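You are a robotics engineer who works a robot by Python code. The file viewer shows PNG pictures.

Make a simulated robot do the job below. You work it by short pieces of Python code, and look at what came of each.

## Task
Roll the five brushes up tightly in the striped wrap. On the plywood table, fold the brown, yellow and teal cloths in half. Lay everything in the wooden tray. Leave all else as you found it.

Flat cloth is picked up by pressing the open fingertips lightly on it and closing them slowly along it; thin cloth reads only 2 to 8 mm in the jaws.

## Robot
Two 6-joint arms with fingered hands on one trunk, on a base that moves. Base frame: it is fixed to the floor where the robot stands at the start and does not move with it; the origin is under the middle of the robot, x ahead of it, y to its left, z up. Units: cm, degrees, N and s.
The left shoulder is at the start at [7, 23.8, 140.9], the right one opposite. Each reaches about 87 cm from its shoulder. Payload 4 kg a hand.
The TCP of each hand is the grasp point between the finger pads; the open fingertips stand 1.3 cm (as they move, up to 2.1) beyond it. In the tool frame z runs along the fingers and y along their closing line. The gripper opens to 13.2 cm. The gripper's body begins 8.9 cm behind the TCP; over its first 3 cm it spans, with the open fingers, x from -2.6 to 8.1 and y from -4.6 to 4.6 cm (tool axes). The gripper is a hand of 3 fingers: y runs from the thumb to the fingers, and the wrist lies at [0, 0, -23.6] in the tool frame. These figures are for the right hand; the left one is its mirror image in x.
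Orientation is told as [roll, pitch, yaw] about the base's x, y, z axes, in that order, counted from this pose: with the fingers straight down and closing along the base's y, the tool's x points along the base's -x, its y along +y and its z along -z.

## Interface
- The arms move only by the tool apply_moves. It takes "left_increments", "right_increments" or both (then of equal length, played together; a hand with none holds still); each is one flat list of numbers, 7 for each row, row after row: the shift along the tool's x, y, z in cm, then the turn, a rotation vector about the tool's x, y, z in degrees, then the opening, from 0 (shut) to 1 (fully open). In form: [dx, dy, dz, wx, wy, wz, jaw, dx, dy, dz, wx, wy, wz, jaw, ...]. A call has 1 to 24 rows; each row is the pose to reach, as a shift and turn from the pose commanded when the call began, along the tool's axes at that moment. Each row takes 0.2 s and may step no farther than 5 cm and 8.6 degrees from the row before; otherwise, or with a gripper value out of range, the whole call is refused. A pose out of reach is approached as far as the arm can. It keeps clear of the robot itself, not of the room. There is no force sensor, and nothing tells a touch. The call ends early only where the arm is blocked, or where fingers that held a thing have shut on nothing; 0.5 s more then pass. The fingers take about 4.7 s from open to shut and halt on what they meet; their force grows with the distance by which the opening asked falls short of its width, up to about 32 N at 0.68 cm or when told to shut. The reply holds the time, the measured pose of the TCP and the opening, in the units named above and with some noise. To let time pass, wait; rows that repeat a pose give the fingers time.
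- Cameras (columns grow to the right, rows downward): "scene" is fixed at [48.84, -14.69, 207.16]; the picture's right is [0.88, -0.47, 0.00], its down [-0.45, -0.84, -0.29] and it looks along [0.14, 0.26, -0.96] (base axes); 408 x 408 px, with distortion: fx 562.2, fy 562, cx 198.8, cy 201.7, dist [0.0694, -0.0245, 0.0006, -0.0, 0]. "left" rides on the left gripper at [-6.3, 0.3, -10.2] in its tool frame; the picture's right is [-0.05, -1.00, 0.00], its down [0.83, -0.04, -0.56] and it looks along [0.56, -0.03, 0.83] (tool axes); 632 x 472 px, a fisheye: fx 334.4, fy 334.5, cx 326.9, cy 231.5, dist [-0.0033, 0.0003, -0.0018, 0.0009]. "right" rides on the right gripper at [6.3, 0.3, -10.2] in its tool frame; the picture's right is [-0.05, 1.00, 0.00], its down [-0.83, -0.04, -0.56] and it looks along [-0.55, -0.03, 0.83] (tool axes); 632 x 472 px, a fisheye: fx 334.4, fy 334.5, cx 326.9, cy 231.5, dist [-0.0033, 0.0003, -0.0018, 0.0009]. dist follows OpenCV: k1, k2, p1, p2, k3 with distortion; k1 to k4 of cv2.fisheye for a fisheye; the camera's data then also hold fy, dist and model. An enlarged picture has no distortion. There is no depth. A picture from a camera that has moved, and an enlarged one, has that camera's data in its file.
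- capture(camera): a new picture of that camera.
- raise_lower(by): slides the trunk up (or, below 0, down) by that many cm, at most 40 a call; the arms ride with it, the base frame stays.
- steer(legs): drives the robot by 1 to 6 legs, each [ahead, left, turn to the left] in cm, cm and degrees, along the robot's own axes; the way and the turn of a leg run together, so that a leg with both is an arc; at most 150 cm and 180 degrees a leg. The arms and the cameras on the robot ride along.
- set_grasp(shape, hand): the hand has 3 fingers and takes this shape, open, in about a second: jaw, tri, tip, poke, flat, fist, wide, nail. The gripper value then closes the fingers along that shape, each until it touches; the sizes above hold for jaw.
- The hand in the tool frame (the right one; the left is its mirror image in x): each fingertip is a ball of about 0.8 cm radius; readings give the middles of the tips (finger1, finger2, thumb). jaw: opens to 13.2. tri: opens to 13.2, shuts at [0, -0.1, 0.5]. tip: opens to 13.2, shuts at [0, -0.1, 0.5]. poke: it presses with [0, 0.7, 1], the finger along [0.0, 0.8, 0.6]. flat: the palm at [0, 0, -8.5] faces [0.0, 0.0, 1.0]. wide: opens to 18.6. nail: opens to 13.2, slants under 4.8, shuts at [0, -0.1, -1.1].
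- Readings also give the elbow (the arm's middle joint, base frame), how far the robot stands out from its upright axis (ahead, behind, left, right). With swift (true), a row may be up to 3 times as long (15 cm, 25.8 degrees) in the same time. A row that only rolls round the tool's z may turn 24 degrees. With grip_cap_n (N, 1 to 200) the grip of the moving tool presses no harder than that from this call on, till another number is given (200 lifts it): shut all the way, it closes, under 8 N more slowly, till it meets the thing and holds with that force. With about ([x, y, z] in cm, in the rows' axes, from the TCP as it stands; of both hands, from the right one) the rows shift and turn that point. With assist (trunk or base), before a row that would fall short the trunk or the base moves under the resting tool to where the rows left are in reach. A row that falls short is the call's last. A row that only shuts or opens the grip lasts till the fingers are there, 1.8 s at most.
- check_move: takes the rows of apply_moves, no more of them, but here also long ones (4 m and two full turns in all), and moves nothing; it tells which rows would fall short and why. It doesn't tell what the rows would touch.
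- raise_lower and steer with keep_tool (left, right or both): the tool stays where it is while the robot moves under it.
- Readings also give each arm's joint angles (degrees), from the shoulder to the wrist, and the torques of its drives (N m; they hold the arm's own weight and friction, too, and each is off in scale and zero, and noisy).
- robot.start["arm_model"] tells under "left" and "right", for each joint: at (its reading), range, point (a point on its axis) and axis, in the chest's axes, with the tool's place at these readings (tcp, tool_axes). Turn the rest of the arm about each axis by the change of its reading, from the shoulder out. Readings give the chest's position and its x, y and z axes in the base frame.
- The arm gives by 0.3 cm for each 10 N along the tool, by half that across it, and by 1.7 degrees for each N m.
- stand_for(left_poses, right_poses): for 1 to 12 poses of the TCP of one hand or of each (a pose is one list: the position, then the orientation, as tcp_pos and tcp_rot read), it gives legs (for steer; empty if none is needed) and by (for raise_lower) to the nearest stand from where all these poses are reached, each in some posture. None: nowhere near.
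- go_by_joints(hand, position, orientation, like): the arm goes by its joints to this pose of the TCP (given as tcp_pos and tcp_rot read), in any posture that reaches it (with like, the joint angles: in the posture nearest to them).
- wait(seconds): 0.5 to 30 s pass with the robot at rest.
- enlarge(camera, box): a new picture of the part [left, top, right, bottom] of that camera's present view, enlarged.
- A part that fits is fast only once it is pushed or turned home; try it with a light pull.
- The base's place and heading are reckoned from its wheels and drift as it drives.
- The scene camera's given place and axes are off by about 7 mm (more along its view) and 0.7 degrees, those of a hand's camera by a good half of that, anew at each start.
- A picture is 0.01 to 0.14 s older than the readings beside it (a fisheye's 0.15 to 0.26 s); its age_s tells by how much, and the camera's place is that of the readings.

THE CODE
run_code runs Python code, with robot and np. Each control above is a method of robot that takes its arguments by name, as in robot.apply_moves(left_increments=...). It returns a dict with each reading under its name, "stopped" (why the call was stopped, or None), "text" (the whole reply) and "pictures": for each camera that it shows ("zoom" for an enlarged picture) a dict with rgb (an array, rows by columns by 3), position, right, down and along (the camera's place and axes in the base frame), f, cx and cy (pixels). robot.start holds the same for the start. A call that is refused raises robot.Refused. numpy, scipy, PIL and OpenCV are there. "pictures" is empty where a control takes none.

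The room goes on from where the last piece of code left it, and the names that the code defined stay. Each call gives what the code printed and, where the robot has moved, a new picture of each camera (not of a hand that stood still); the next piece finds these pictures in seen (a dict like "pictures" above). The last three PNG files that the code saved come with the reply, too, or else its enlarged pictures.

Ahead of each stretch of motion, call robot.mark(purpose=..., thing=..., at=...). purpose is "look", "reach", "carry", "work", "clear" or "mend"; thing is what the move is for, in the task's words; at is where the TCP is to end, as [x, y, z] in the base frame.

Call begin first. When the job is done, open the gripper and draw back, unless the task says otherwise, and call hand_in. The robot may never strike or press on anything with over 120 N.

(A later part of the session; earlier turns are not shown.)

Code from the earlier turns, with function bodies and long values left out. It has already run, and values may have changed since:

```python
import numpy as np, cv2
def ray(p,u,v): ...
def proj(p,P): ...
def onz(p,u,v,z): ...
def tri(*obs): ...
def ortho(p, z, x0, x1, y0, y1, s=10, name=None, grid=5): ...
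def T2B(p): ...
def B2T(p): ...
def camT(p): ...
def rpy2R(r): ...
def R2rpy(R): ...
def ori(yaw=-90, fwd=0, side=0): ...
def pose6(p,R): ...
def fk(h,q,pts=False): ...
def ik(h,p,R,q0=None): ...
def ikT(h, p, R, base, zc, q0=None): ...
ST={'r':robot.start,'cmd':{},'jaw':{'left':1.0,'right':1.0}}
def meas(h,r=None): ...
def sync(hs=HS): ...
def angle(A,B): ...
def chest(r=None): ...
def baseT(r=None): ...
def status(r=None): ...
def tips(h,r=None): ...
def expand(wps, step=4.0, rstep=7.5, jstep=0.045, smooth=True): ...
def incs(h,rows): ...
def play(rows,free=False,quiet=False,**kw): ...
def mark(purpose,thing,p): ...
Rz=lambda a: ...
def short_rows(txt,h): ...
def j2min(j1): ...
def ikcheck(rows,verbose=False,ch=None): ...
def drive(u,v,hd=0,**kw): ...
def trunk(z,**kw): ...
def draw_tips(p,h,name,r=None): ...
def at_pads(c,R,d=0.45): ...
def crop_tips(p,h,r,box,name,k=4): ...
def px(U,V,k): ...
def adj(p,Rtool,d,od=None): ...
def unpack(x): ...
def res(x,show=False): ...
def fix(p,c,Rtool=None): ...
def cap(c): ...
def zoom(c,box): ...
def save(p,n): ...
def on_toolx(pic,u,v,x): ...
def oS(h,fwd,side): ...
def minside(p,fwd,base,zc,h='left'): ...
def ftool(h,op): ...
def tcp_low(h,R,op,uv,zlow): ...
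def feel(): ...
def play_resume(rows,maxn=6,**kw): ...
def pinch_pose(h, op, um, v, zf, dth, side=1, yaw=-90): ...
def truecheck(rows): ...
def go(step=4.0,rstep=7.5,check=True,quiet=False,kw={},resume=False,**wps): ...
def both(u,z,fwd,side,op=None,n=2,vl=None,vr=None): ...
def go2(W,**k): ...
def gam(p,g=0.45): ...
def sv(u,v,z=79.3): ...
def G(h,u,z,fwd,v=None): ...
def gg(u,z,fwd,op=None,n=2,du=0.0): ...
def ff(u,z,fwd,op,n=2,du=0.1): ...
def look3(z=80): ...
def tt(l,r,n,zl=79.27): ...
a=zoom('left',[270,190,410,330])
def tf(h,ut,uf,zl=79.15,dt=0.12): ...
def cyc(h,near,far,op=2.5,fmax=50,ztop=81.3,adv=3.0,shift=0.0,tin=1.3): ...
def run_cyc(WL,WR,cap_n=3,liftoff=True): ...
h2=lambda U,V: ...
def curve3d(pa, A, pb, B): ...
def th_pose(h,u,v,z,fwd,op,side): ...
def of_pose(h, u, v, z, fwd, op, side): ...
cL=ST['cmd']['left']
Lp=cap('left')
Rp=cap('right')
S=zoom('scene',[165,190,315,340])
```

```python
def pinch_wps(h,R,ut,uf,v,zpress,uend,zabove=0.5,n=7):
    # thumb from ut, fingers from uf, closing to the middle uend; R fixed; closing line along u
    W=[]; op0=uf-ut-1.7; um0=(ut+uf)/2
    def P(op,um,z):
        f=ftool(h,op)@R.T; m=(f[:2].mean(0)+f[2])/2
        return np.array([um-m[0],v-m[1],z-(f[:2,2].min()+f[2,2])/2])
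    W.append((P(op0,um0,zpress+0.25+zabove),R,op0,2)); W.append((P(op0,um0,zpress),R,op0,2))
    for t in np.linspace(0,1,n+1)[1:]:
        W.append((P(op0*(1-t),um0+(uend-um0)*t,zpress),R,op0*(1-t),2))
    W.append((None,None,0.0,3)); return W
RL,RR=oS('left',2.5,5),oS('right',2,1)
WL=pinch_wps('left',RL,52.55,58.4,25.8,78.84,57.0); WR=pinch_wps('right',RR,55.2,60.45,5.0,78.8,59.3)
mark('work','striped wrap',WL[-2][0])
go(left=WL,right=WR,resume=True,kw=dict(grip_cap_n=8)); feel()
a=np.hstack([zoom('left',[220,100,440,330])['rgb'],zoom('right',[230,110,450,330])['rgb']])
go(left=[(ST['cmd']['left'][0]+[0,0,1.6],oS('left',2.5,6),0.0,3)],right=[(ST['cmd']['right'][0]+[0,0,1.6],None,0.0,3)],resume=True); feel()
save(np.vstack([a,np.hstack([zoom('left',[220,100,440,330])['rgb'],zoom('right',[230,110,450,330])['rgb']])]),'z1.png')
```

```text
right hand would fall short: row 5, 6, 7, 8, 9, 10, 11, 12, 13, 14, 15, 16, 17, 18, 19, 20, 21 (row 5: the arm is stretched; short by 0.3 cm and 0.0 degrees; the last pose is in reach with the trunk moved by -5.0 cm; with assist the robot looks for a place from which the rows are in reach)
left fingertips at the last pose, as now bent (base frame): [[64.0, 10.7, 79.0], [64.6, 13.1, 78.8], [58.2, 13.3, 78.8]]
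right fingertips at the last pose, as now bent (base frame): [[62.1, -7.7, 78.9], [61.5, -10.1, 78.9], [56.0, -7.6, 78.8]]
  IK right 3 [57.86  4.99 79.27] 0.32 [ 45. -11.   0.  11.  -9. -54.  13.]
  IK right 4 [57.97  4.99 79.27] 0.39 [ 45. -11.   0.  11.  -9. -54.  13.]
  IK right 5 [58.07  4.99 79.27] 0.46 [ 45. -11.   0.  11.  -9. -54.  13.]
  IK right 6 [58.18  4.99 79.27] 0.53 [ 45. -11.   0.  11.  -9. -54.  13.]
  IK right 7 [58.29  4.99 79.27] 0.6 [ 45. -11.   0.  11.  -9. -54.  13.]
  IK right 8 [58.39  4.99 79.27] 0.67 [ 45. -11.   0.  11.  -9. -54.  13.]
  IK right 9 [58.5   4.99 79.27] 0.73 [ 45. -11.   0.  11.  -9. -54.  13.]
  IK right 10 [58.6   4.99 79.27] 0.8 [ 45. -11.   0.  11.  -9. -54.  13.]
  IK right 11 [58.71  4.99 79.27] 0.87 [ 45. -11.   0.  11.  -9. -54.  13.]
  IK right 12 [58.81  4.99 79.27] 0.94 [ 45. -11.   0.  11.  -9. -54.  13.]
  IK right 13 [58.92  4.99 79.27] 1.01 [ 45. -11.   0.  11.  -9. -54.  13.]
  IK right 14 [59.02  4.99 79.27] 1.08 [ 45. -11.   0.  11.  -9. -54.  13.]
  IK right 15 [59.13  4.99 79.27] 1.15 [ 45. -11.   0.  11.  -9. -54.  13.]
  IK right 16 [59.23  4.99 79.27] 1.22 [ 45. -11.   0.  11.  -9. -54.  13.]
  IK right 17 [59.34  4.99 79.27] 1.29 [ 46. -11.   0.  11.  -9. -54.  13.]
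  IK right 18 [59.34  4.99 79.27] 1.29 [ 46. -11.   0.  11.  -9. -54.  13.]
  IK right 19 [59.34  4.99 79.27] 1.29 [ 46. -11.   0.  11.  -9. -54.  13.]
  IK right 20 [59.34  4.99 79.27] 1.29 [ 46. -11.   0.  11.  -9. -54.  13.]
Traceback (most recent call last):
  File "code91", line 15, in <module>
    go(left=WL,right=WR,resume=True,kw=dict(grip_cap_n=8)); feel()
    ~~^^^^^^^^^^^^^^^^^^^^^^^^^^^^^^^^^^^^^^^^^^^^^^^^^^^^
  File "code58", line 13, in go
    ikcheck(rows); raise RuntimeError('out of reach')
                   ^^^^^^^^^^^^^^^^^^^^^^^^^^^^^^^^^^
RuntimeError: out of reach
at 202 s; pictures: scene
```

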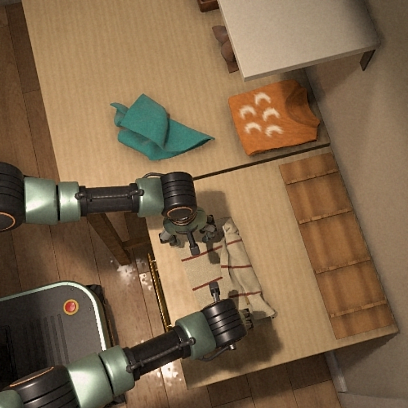

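```python
trunk(140.7)
RL,RR=oS('left',3,7.5),oS('right',2,1)
WL=pinch_wps('left',RL,52.55,58.4,25.9,78.84,57.0,0.3); WR=pinch_wps('right',RR,55.2,60.45,5.0,78.8,59.3,0.3)
go(left=WL,right=WR,resume=True,kw=dict(grip_cap_n=8)); feel()
a=np.hstack([zoom('left',[220,100,440,330])['rgb'],zoom('right',[230,110,450,330])['rgb']])
go(left=[(ST['cmd']['left'][0]+[0,0,1.6],oS('left',3,9),0.0,3)],right=[(ST['cmd']['right'][0]+[0,0,1.6],None,0.0,3)],resume=True); feel()
save(np.vstack([a,np.hstack([zoom('left',[220,100,440,330])['rgb'],zoom('right',[230,110,450,330])['rgb']])]),'z1.png')
```

```text
t 202.5 stopped None base [ 1.4  16.01 -0.1 ] chest z 140.76
  left p [55.89 25.65 80.2 ] err [0. 0. 0.] ang 0.0 open 4.49 q [ 25. -12.   0.  52.  -4. -73.   6.]
  right p [57.48  5.3  80.3 ] err [0. 0. 0.] ang 0.0 open 4.42 q [ 30. -12.   0.  44.  -8. -71.   8.]
t 207.4 stopped None base [ 1.4  16.01 -0.1 ] chest z 140.77
  left p [57.06 25.96 79.49] err [ 0.03 -0.    0.11] ang 0.3 open 0.22 q [ 30. -11.   0.  43.  -2. -70.   6.]
  right p [59.48  4.99 79.23] err [ 0.14  0.   -0.04] ang 0.1 open 0.55 q [ 46. -12.   0.  14.  -9. -58.  12.]
left tips [-1.19  0.6   0.32  1.25  0.62  0.41  0.06 -0.62  0.19] z [79.35 78.95 79.27] tq [13.21, -4.0, 0.34, 4.6, 0.0, -0.1, 0.01]
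right tips [ 1.17  0.68  0.34 -1.23  0.57  0.36  0.04 -0.63  0.09] z [78.94 78.87 79.12] tq [15.78, -2.27, 0.75, 3.07, 0.03, 0.16, 0.02]
t 209.3 stopped None base [ 1.4  16.01 -0.1 ] chest z 140.72
  left p [57.08 25.99 81.04] err [0.05 0.03 0.06] ang 0.3 open 0.0 q [ 27. -10.   0.  50.  -1. -74.   5.]
  right p [59.25  4.93 80.78] err [-0.09 -0.06 -0.09] ang 0.1 open 0.43 q [ 37. -12.   0.  33. -10. -69.  10.]
left tips [-1.19  0.6   0.32  1.23  0.58  0.46 -0.02 -0.71  0.3 ] z [80.94 80.43 80.71] tq [12.9, -4.19, 0.29, 5.6, 0.08, -0.07, 0.07]
right tips [ 1.22  0.77  0.39 -1.18  0.69  0.36 -0.01 -0.55  0.17] z [80.44 80.42 80.59] tq [15.78, -3.67, 0.88, 4.36, 0.03, 0.04, -0.02]
at 209 s; pictures: scene, right, left, z1.png
```

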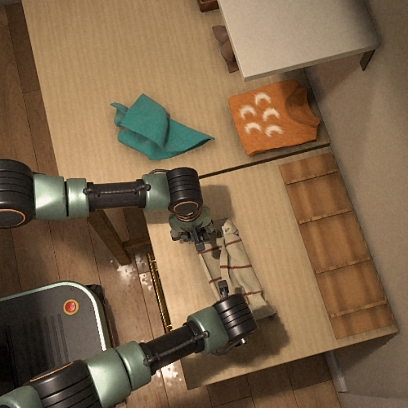

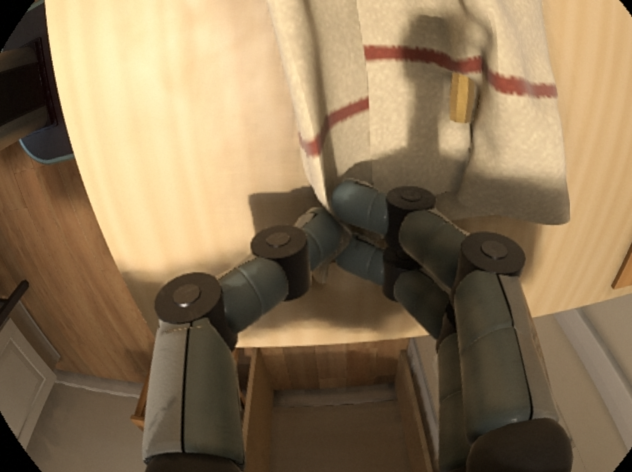

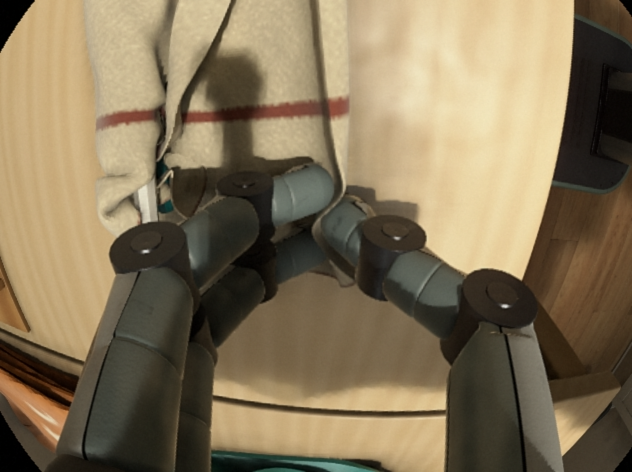

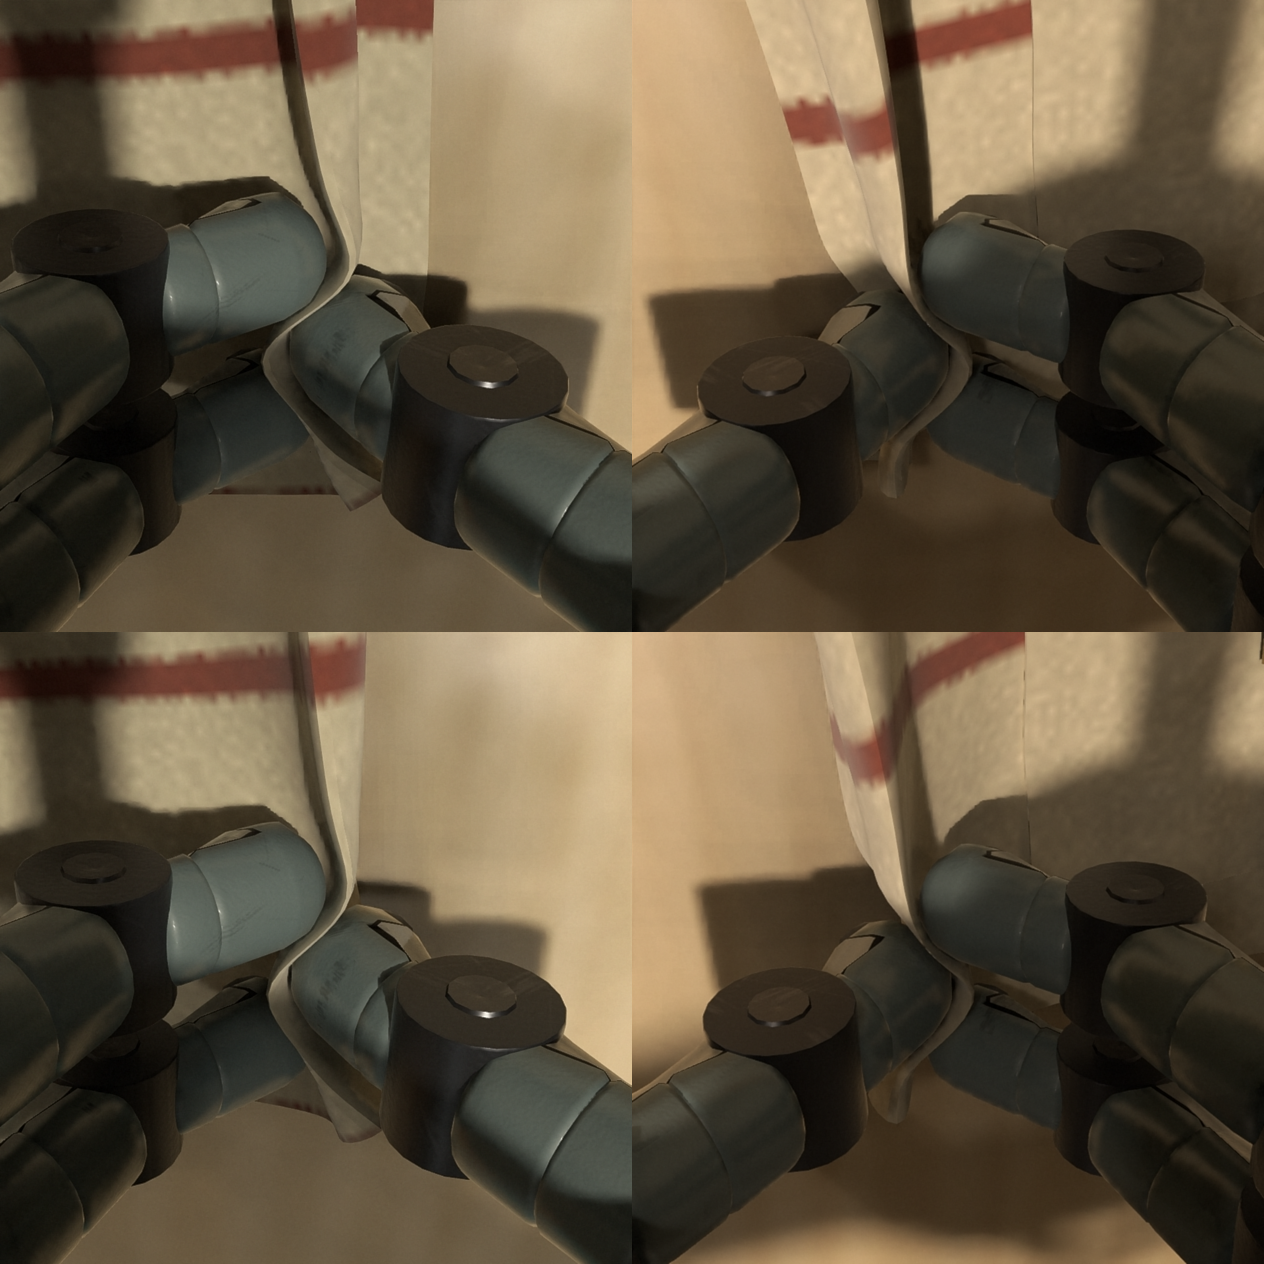

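```python
sync()
def ramp(x,ang,fwd,vl,vr,sl,sr,n=3):
    a=np.radians(ang); out=[]
    for h,u0,l0,v,s in (('left',64.2,8.1,vl,sl),('right',65.2,6.6,vr,sr)):
        l=l0+x; out.append(([u0+x-l*np.cos(a),v,78.75+l*np.sin(a)],oS(h,fwd,s),None,n))
    return out
mark('work','striped wrap',[60.9,27.5,87.6])
go2([ramp(0,38,4,26.6,5.7,8,2),ramp(0.3,56,5,27.3,6.4,6,3),ramp(2.5,57,6,27.7,6.8,5,4,4)],resume=True); feel()
def look4():
    S=zoom('scene',[175,190,315,340]); ortho(S,79.5,52,82,0,35,s=24,name='o3.png',grid=2)
    save(np.hstack([zoom('left',[120,0,440,320])['rgb'],zoom('right',[220,0,540,320])['rgb']]),'z1.png')
look4()
```

```text
t 211.9 stopped None base [ 1.4  16.01 -0.1 ] chest z 140.72
  left p [60.93 27.7  87.59] err [ 0.   -0.   -0.05] ang 0.3 open 0.0 q [ 30. -11.   0.  58.  -5. -82.   5.]
  right p [62.86  6.82 86.42] err [0.12 0.02 0.04] ang 0.4 open 0.19 q [ 38. -13.   0.  42.  -8. -74.   9.]
left tips [-1.19  0.6   0.32  1.23  0.58  0.46 -0.02 -0.71  0.3 ] z [87.44 87.09 87.22] tq [15.04, -4.64, 0.59, 6.0, 0.06, -0.05, 0.01]
right tips [ 1.22  0.77  0.39 -1.19  0.68  0.43 -0.01 -0.55  0.17] z [86.19 85.98 86.2 ] tq [16.09, -3.73, 0.82, 4.67, 0.03, 0.1, -0.05]
at 213 s; pictures: scene, right, left, o3.png, z1.png
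```

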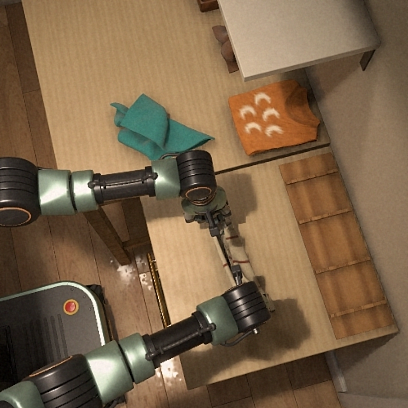

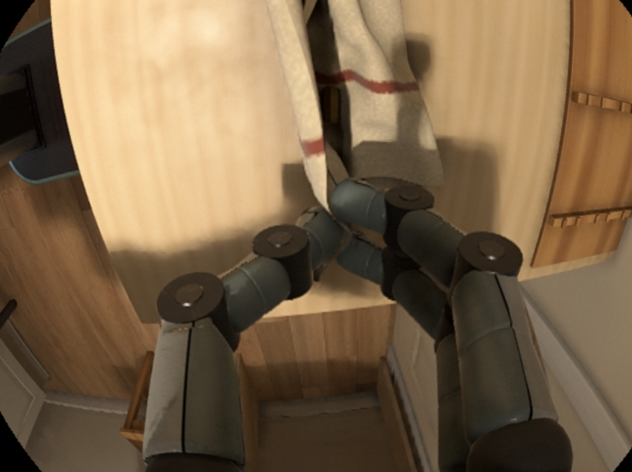

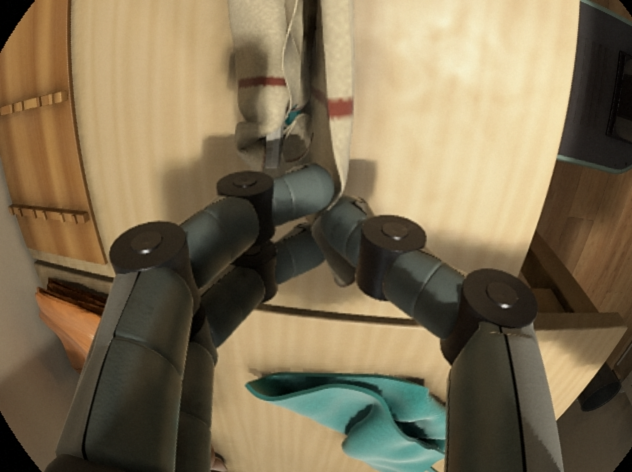

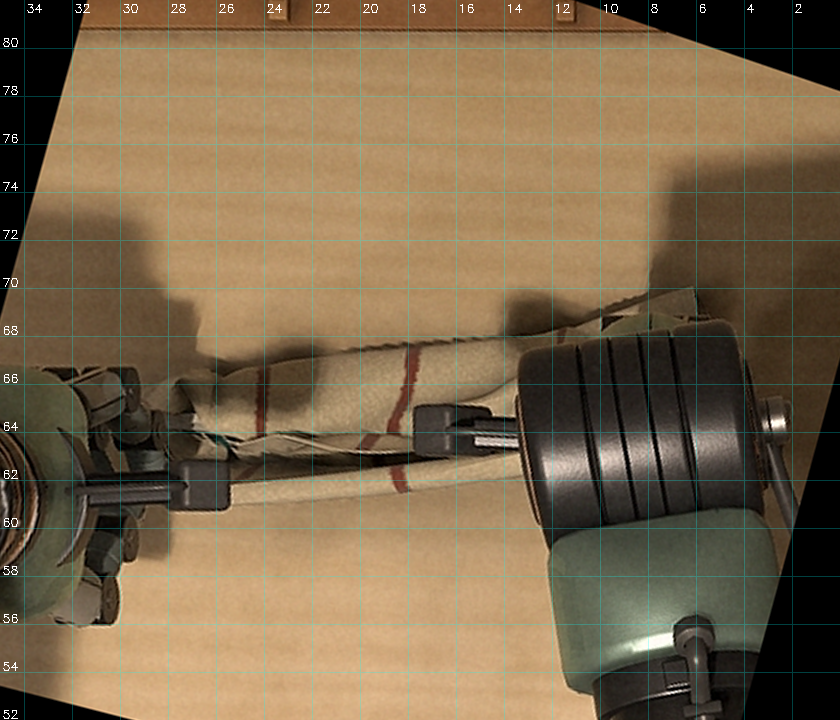

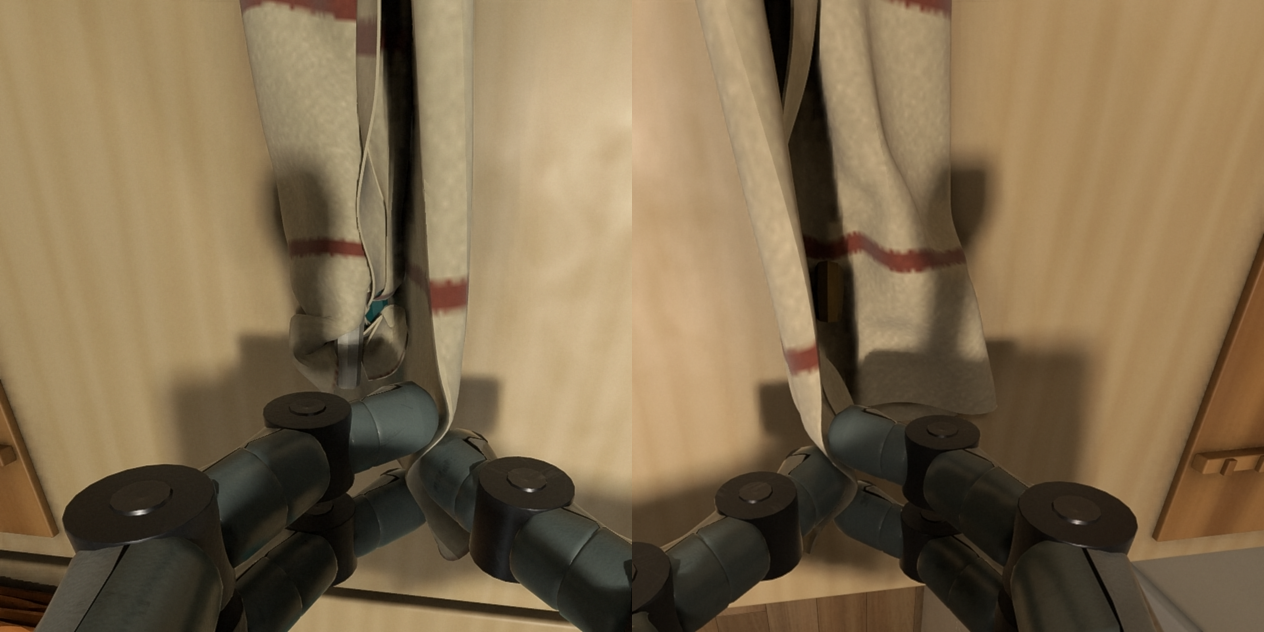

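```python
status()
```

```text
t 211.9 stopped None base [ 1.4  16.01 -0.1 ] chest z 140.72
  left p [60.93 27.7  87.59] err [ 0.   -0.   -0.05] ang 0.3 open 0.0 q [ 30. -11.   0.  58.  -5. -82.   5.]
  right p [62.86  6.82 86.42] err [0.12 0.02 0.04] ang 0.4 open 0.19 q [ 38. -13.   0.  42.  -8. -74.   9.]
at 213 s; pictures: none, as the robot has not moved
```

```python
S=cap('scene'); save(cv2.resize(S['rgb'],None,fx=2,fy=2,interpolation=cv2.INTER_CUBIC),'s.png')
save(np.hstack([cap('left')['rgb'],cap('right')['rgb']]),'h.png')
Z=zoom('scene',[175,190,315,340]); save(Z['rgb'],'z.png')
```

```text
at 218 s; pictures: s.png, h.png, z.png
```

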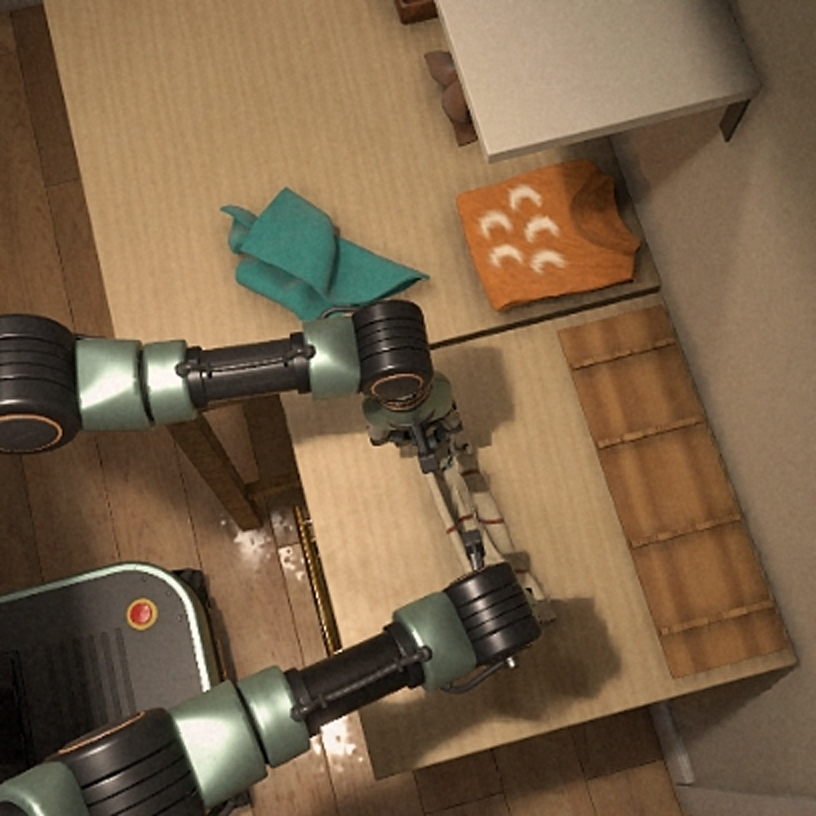

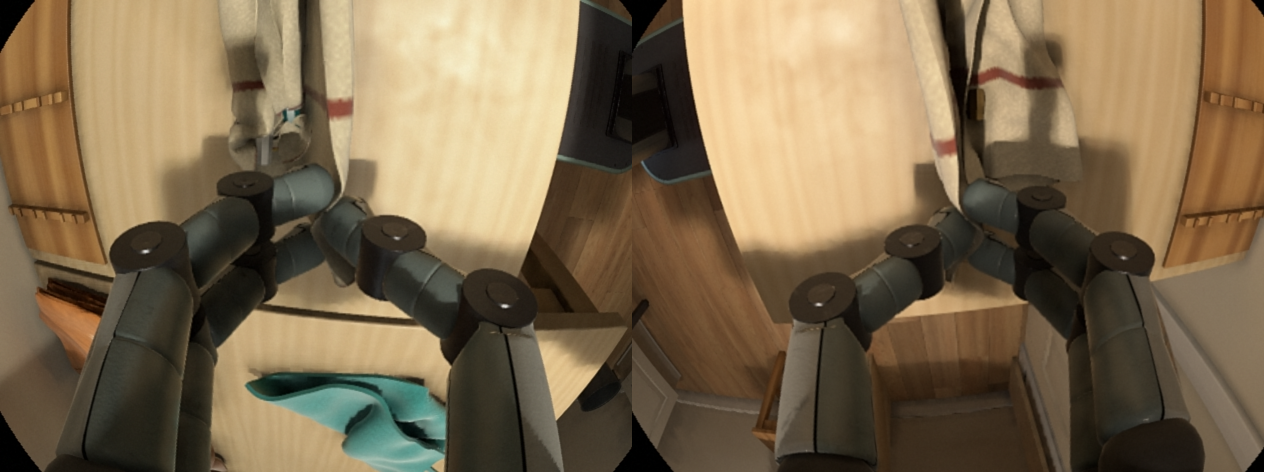

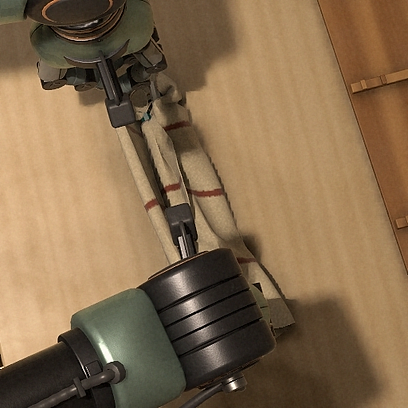

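```python
a=zoom('left',[190,0,420,230]); b=zoom('right',[240,0,470,230]); 
save(cv2.resize(a['rgb'],None,fx=1.6,fy=1.6,interpolation=cv2.INTER_CUBIC),'a.png'); save(cv2.resize(b['rgb'],None,fx=1.6,fy=1.6,interpolation=cv2.INTER_CUBIC),'b.png')
Z=zoom('scene',[205,205,275,275]); save(cv2.resize(Z['rgb'],None,fx=2,fy=2,interpolation=cv2.INTER_CUBIC),'z.png')
print(a['rgb'].shape)
```

```text
(632, 632, 3)
at 223 s; pictures: a.png, b.png, z.png
```

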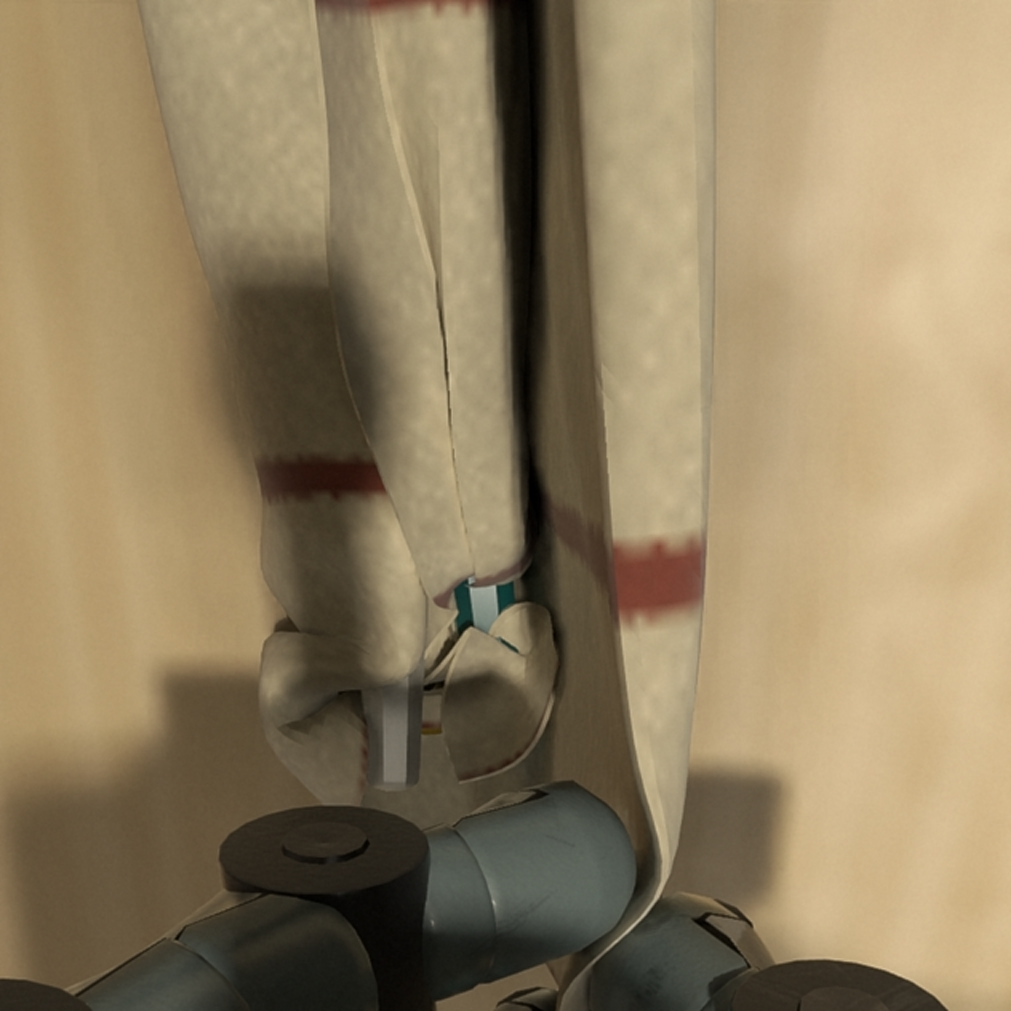

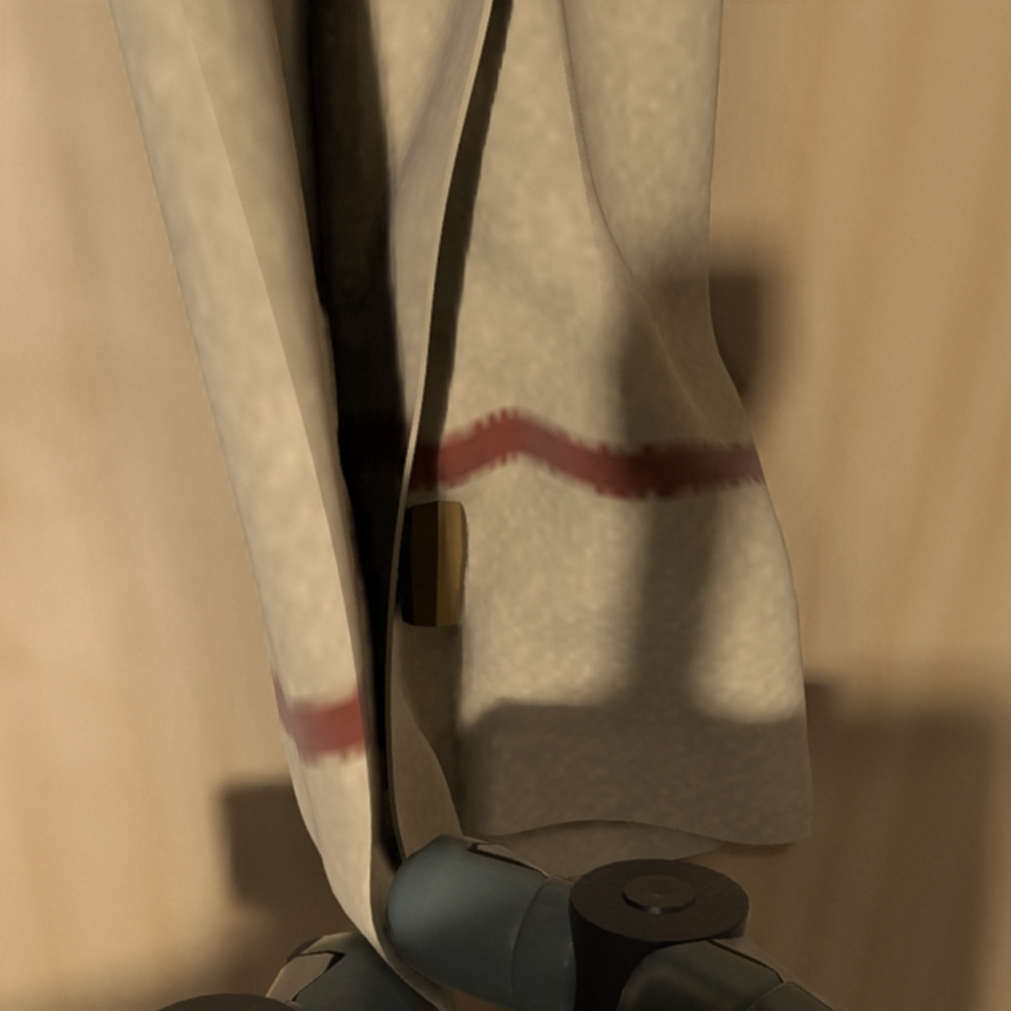

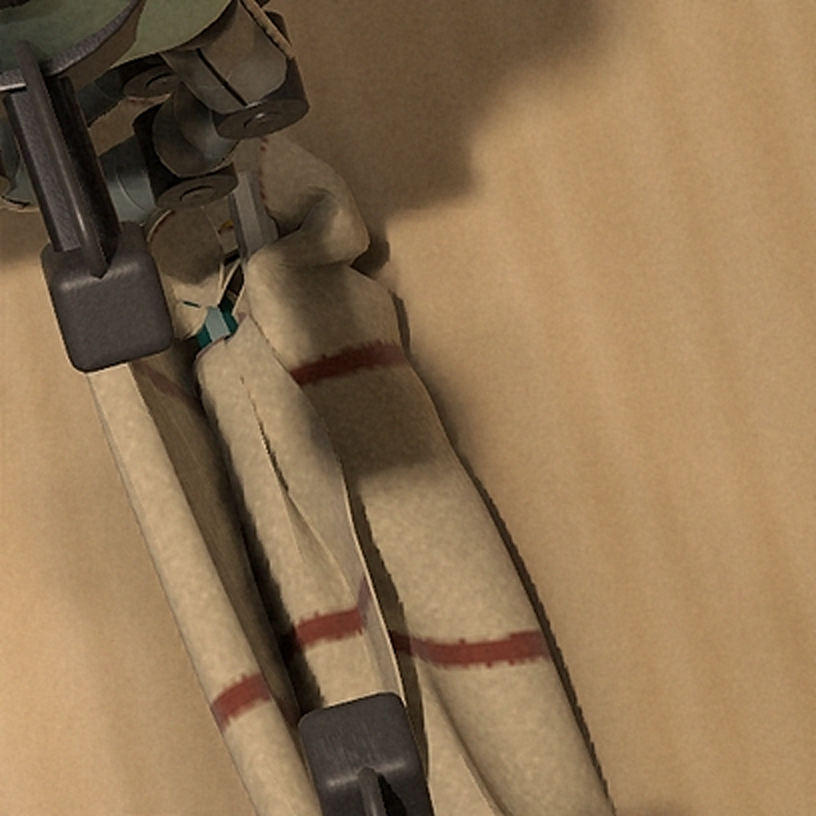

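```python
for base in [(1.4,16,0),(5,17,0),(8,17,0)]:
  for zc in (140.7,134,130,126):
    print(base,zc)
    for h,pts in (('left',[((60.9,27.7,87.6),6),((66,27.7,87),8),((70.3,27.7,80.3),12),((76,27.7,80.3),22)]),('right',[((62.9,6.8,86.4),6),((67,6.8,85.5),8),((70.5,6.8,80.3),12),((76,6.8,80.3),22)])):
        print('  ',h,[ (lambda r:(r[0], r[1][:2].tolist(), r[2] if len(r)>2 else ''))(minside(p,f,base,zc,h)) for p,f in pts])
```

```text
(1.4, 16, 0) 140.7
   left [(2, [32.0, -12.0], ''), (0, [48.0, -11.0], ''), (None, [46.0, 3.0], 8.5), (None, [47.0, 2.0], 11.2)]
   right [(0, [40.0, -14.0], ''), (None, [49.0, 2.0], 4.2), (None, [46.0, 1.0], 8.6), (None, [47.0, 0.0], 11.1)]
(1.4, 16, 0) 134
   left [(6, [31.0, -12.0], ''), (0, [42.0, -13.0], ''), (None, [51.0, 4.0], 5.2), (None, [51.0, 3.0], 7.8)]
   right [(6, [36.0, -14.0], ''), (0, [48.0, -14.0], ''), (None, [51.0, 2.0], 5.3), (None, [51.0, 1.0], 7.8)]
(1.4, 16, 0) 130
   left [(6, [32.0, -13.0], ''), (0, [42.0, -13.0], ''), (2, [59.0, -10.0], ''), (None, [54.0, 4.0], 6.1)]
   right [(8, [36.0, -14.0], ''), (0, [46.0, -15.0], ''), (None, [54.0, 2.0], 3.5), (None, [54.0, 1.0], 6.0)]
(1.4, 16, 0) 126
   left [(6, [34.0, -13.0], ''), (0, [43.0, -14.0], ''), (0, [51.0, -12.0], ''), (None, [57.0, 4.0], 4.5)]
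   right [(8, [37.0, -14.0], ''), (0, [46.0, -16.0], ''), (0, [54.0, -14.0], ''), (None, [57.0, 2.0], 4.4)]
(5, 17, 0) 140.7
   left [(14, [23.0, -9.0], ''), (0, [34.0, -14.0], ''), (None, [45.0, 3.0], 6.1), (None, [46.0, 2.0], 8.7)]
   right [(8, [28.0, -12.0], ''), (0, [40.0, -13.0], ''), (None, [45.0, 2.0], 6.2), (None, [46.0, 2.0], 8.7)]
(5, 17, 0) 134
   left [(16, [23.0, -9.0], ''), (6, [32.0, -13.0], ''), (0, [44.0, -12.0], ''), (None, [50.0, 3.0], 5.3)]
   right [(12, [27.0, -11.0], ''), (4, [35.0, -13.0], ''), (0, [46.0, -13.0], ''), (None, [50.0, 2.0], 5.2)]
(5, 17, 0) 130
   left [(16, [24.0, -10.0], ''), (6, [33.0, -13.0], ''), (0, [41.0, -13.0], ''), (0, [49.0, -12.0], '')]
   right [(14, [28.0, -11.0], ''), (6, [35.0, -13.0], ''), (0, [42.0, -14.0], ''), (0, [50.0, -13.0], '')]
(5, 17, 0) 126
   left [(16, [26.0, -10.0], ''), (8, [34.0, -13.0], ''), (0, [39.0, -14.0], ''), (0, [45.0, -13.0], '')]
   right [(14, [30.0, -12.0], ''), (6, [36.0, -14.0], ''), (0, [40.0, -15.0], ''), (0, [45.0, -14.0], '')]
(8, 17, 0) 140.7
   left [(16, [16.0, -9.0], ''), (10, [26.0, -10.0], ''), (2, [48.0, -11.0], ''), (None, [44.0, 2.0], 6.7)]
   right [(16, [21.0, -9.0], ''), (6, [29.0, -12.0], ''), (6, [48.0, -10.0], ''), (None, [44.0, 2.0], 6.7)]
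(8, 17, 0) 134
   left [(18, [17.0, -9.0], ''), (14, [25.0, -10.0], ''), (2, [33.0, -13.0], ''), (0, [41.0, -13.0], '')]
   right [(18, [21.0, -9.0], ''), (12, [27.0, -11.0], ''), (2, [34.0, -13.0], ''), (0, [41.0, -13.0], '')]
(8, 17, 0) 130
   left [(20, [19.0, -8.0], ''), (14, [27.0, -10.0], ''), (4, [32.0, -13.0], ''), (0, [37.0, -14.0], '')]
   right [(20, [22.0, -9.0], ''), (12, [28.0, -12.0], ''), (6, [32.0, -13.0], ''), (0, [38.0, -14.0], '')]
(8, 17, 0) 126
   left [(20, [21.0, -9.0], ''), (14, [28.0, -11.0], ''), (6, [32.0, -13.0], ''), (2, [36.0, -14.0], '')]
   right [(20, [24.0, -9.0], ''), (14, [30.0, -11.0], ''), (8, [32.0, -13.0], ''), (2, [36.0, -14.0], '')]
at 223 s; pictures: none, as the robot has not moved
```

```python
mark('work','striped wrap',(70.3,17,80.6))
drive(5.0,16.0,0)
go2([(((66.6,27.7,87.1),oS('left',7,7),None,3),((67.4,6.8,85.7),oS('right',7,7),None,3))],resume=True,kw=dict(grip_cap_n=8))
trunk(130,keep_tool='both')
look4()
```

```text
t 224.6 stopped None base [ 5.08 16.   -0.2 ] chest z 140.72
  left p [64.72 27.72 87.47] err [0. 0. 0.] ang 0.0 open 0.0 q [ 30. -11.   0.  58.  -5. -82.   5.]
  right p [66.71  6.76 86.32] err [0. 0. 0.] ang 0.0 open 0.19 q [ 38. -13.   0.  42.  -8. -74.   9.]
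t 225.7 stopped None base [ 5.05 16.01 -0.2 ] chest z 140.72
  left p [66.48 27.77 87.18] err [-0.12  0.07  0.08] ang 0.2 open 0.0 q [ 33.  -9.   0.  52.  -2. -78.   5.]
  right p [67.26  6.83 85.82] err [-0.14  0.03  0.12] ang 0.2 open 0.19 q [ 39. -12.   0.  40.  -3. -71.   7.]
t 227.9 stopped None base [ 5.05 16.01 -0.2 ] chest z 130.11
  left p [66.47 27.71 87.26] err [0. 0. 0.] ang 0.0 open 0.0 q [ 33. -11.   0.  71.  -3. -97.   5.]
  right p [67.22  6.79 85.95] err [0. 0. 0.] ang 0.0 open 0.19 q [ 36. -14.   0.  64.  -6. -92.   6.]
at 229 s; pictures: scene, right, left, o3.png, z1.png
```

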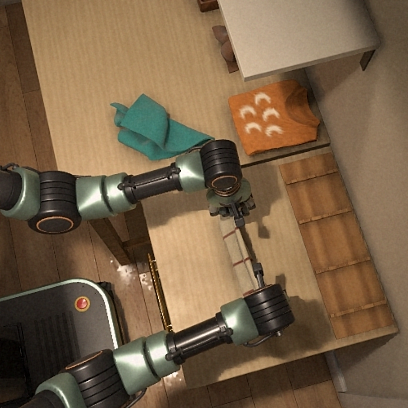

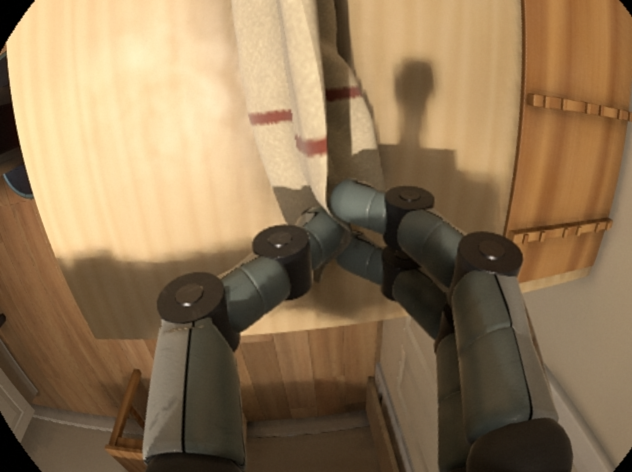

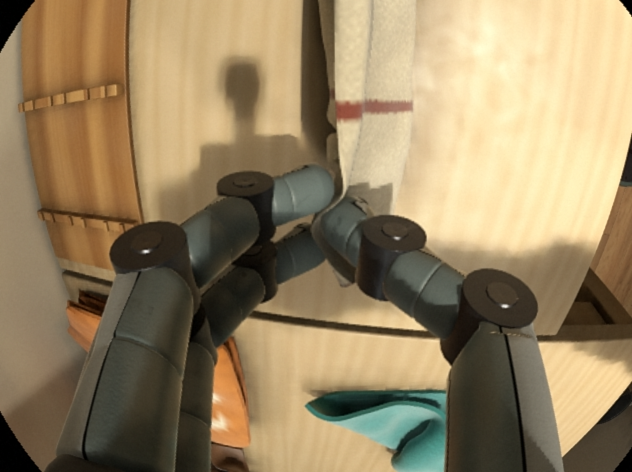

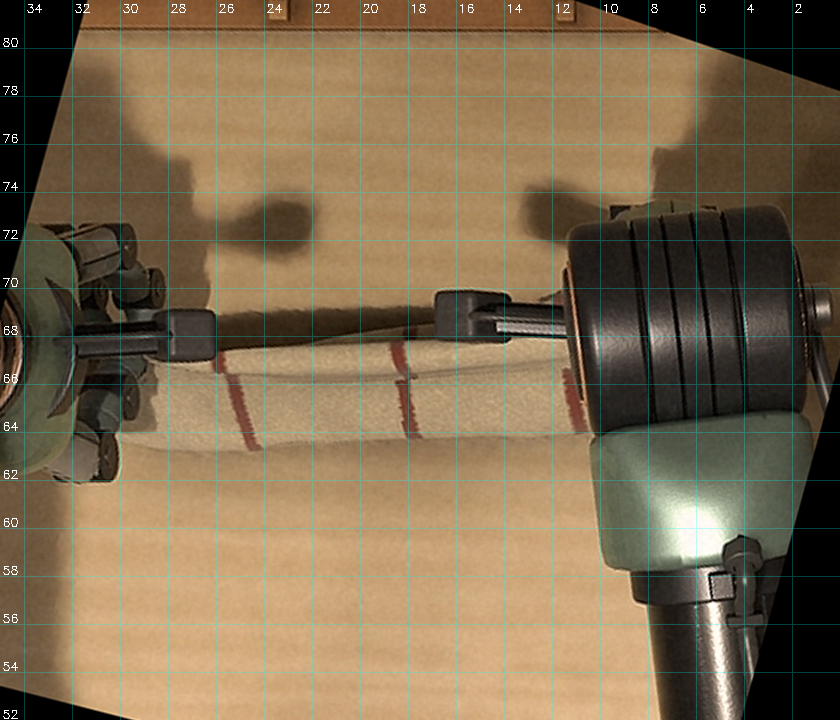

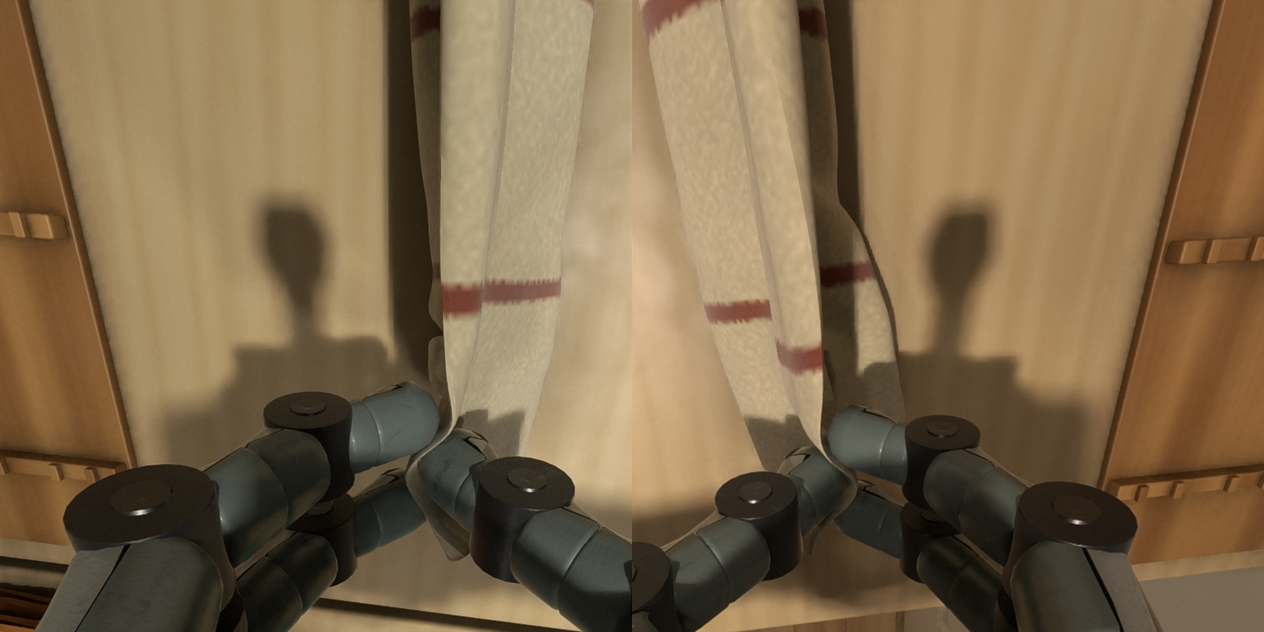

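```python
go2([(((68.7,27.7,85.4),oS('left',9,6),None,2),((69.3,6.8,84.6),oS('right',9,6),None,2)),
     (((70.1,27.7,83.2),oS('left',11,5),None,2),((70.6,6.8,82.8),oS('right',11,5),None,2))],resume=True,kw=dict(grip_cap_n=8))
look4()
```

```text
t 234.5 stopped None base [ 5.05 16.01 -0.2 ] chest z 130.12
  left p [70.18 27.7  83.1 ] err [ 0.08 -0.   -0.1 ] ang 0.3 open 0.0 q [ 38. -11.   0.  56.  -5. -82.   5.]
  right p [70.59  6.8  82.71] err [-0.01 -0.   -0.09] ang 0.4 open 0.17 q [ 40. -14.   0.  51.  -7. -79.   7.]
at 235 s; pictures: scene, right, left, o3.png, z1.png
```

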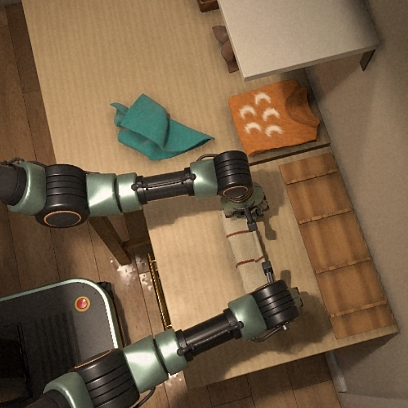

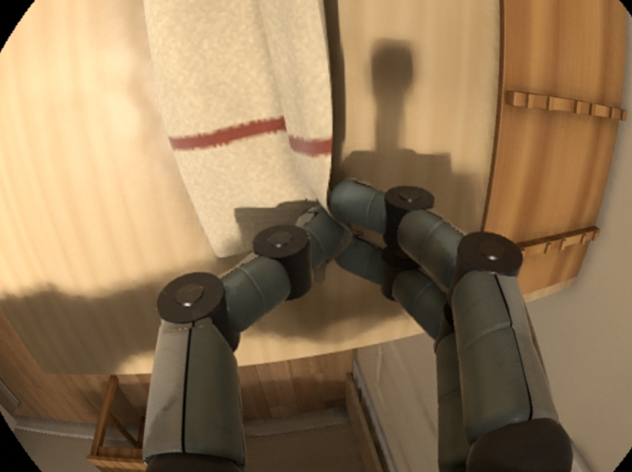

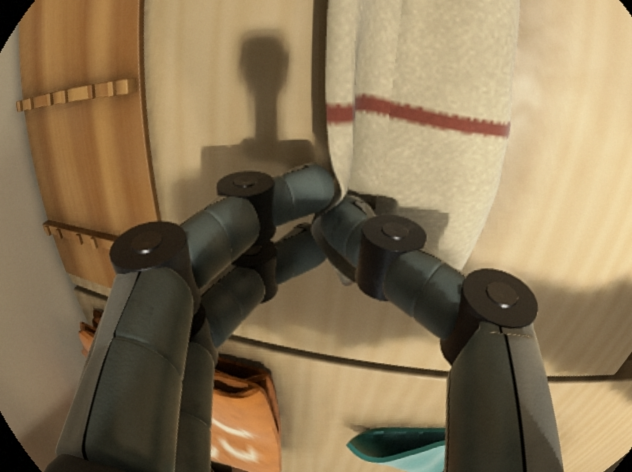

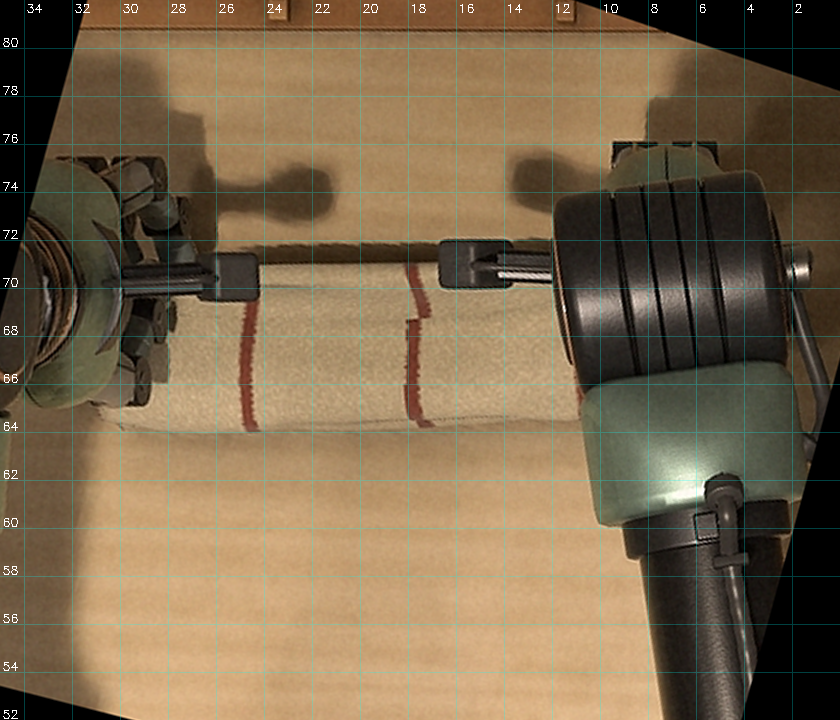

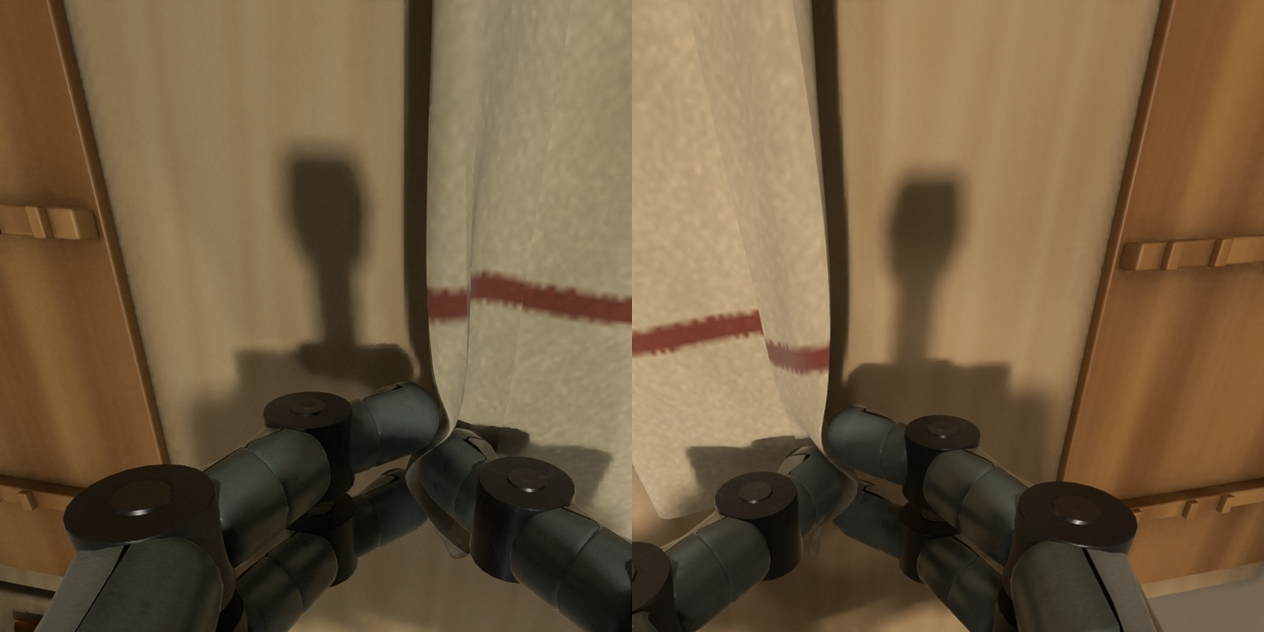

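```python
W=[(((70.5,27.7,81.8),oS('left',12,5),None,2),((71.0,6.8,81.7),oS('right',12,5),None,2)),
   (th_pose('left',70.3,27.7,81.1,14,1.5,5)+(3,),th_pose('right',70.8,6.8,81.0,14,1.5,5)+(3,)),
   (th_pose('left',70.9,27.7,80.9,17,3.0,5)+(3,),th_pose('right',71.4,6.8,80.9,17,3.0,5)+(3,))]
go2(W,resume=True,kw=dict(grip_cap_n=8))
look4(); print(tips('left'),tips('right'))
```

```text
t 238.9 stopped None base [ 5.05 16.01 -0.2 ] chest z 130.11
  left p [73.07 27.71 81.83] err [-0.01 -0.02 -0.1 ] ang 0.3 open 3.0 q [ 39. -10.   0.  50.  -5. -72.   5.]
  right p [73.62  6.82 81.83] err [ 0.04  0.05 -0.1 ] ang 0.3 open 2.93 q [ 43. -13.   0.  44.  -7. -69.   8.]
[[75.38 26.51 82.11]
 [75.42 28.94 81.96]
 [70.94 27.69 80.81]] [[75.89  8.01 82.13]
 [76.05  5.66 81.92]
 [71.4   6.82 80.73]]
at 240 s; pictures: scene, right, left, o3.png, z1.png
```

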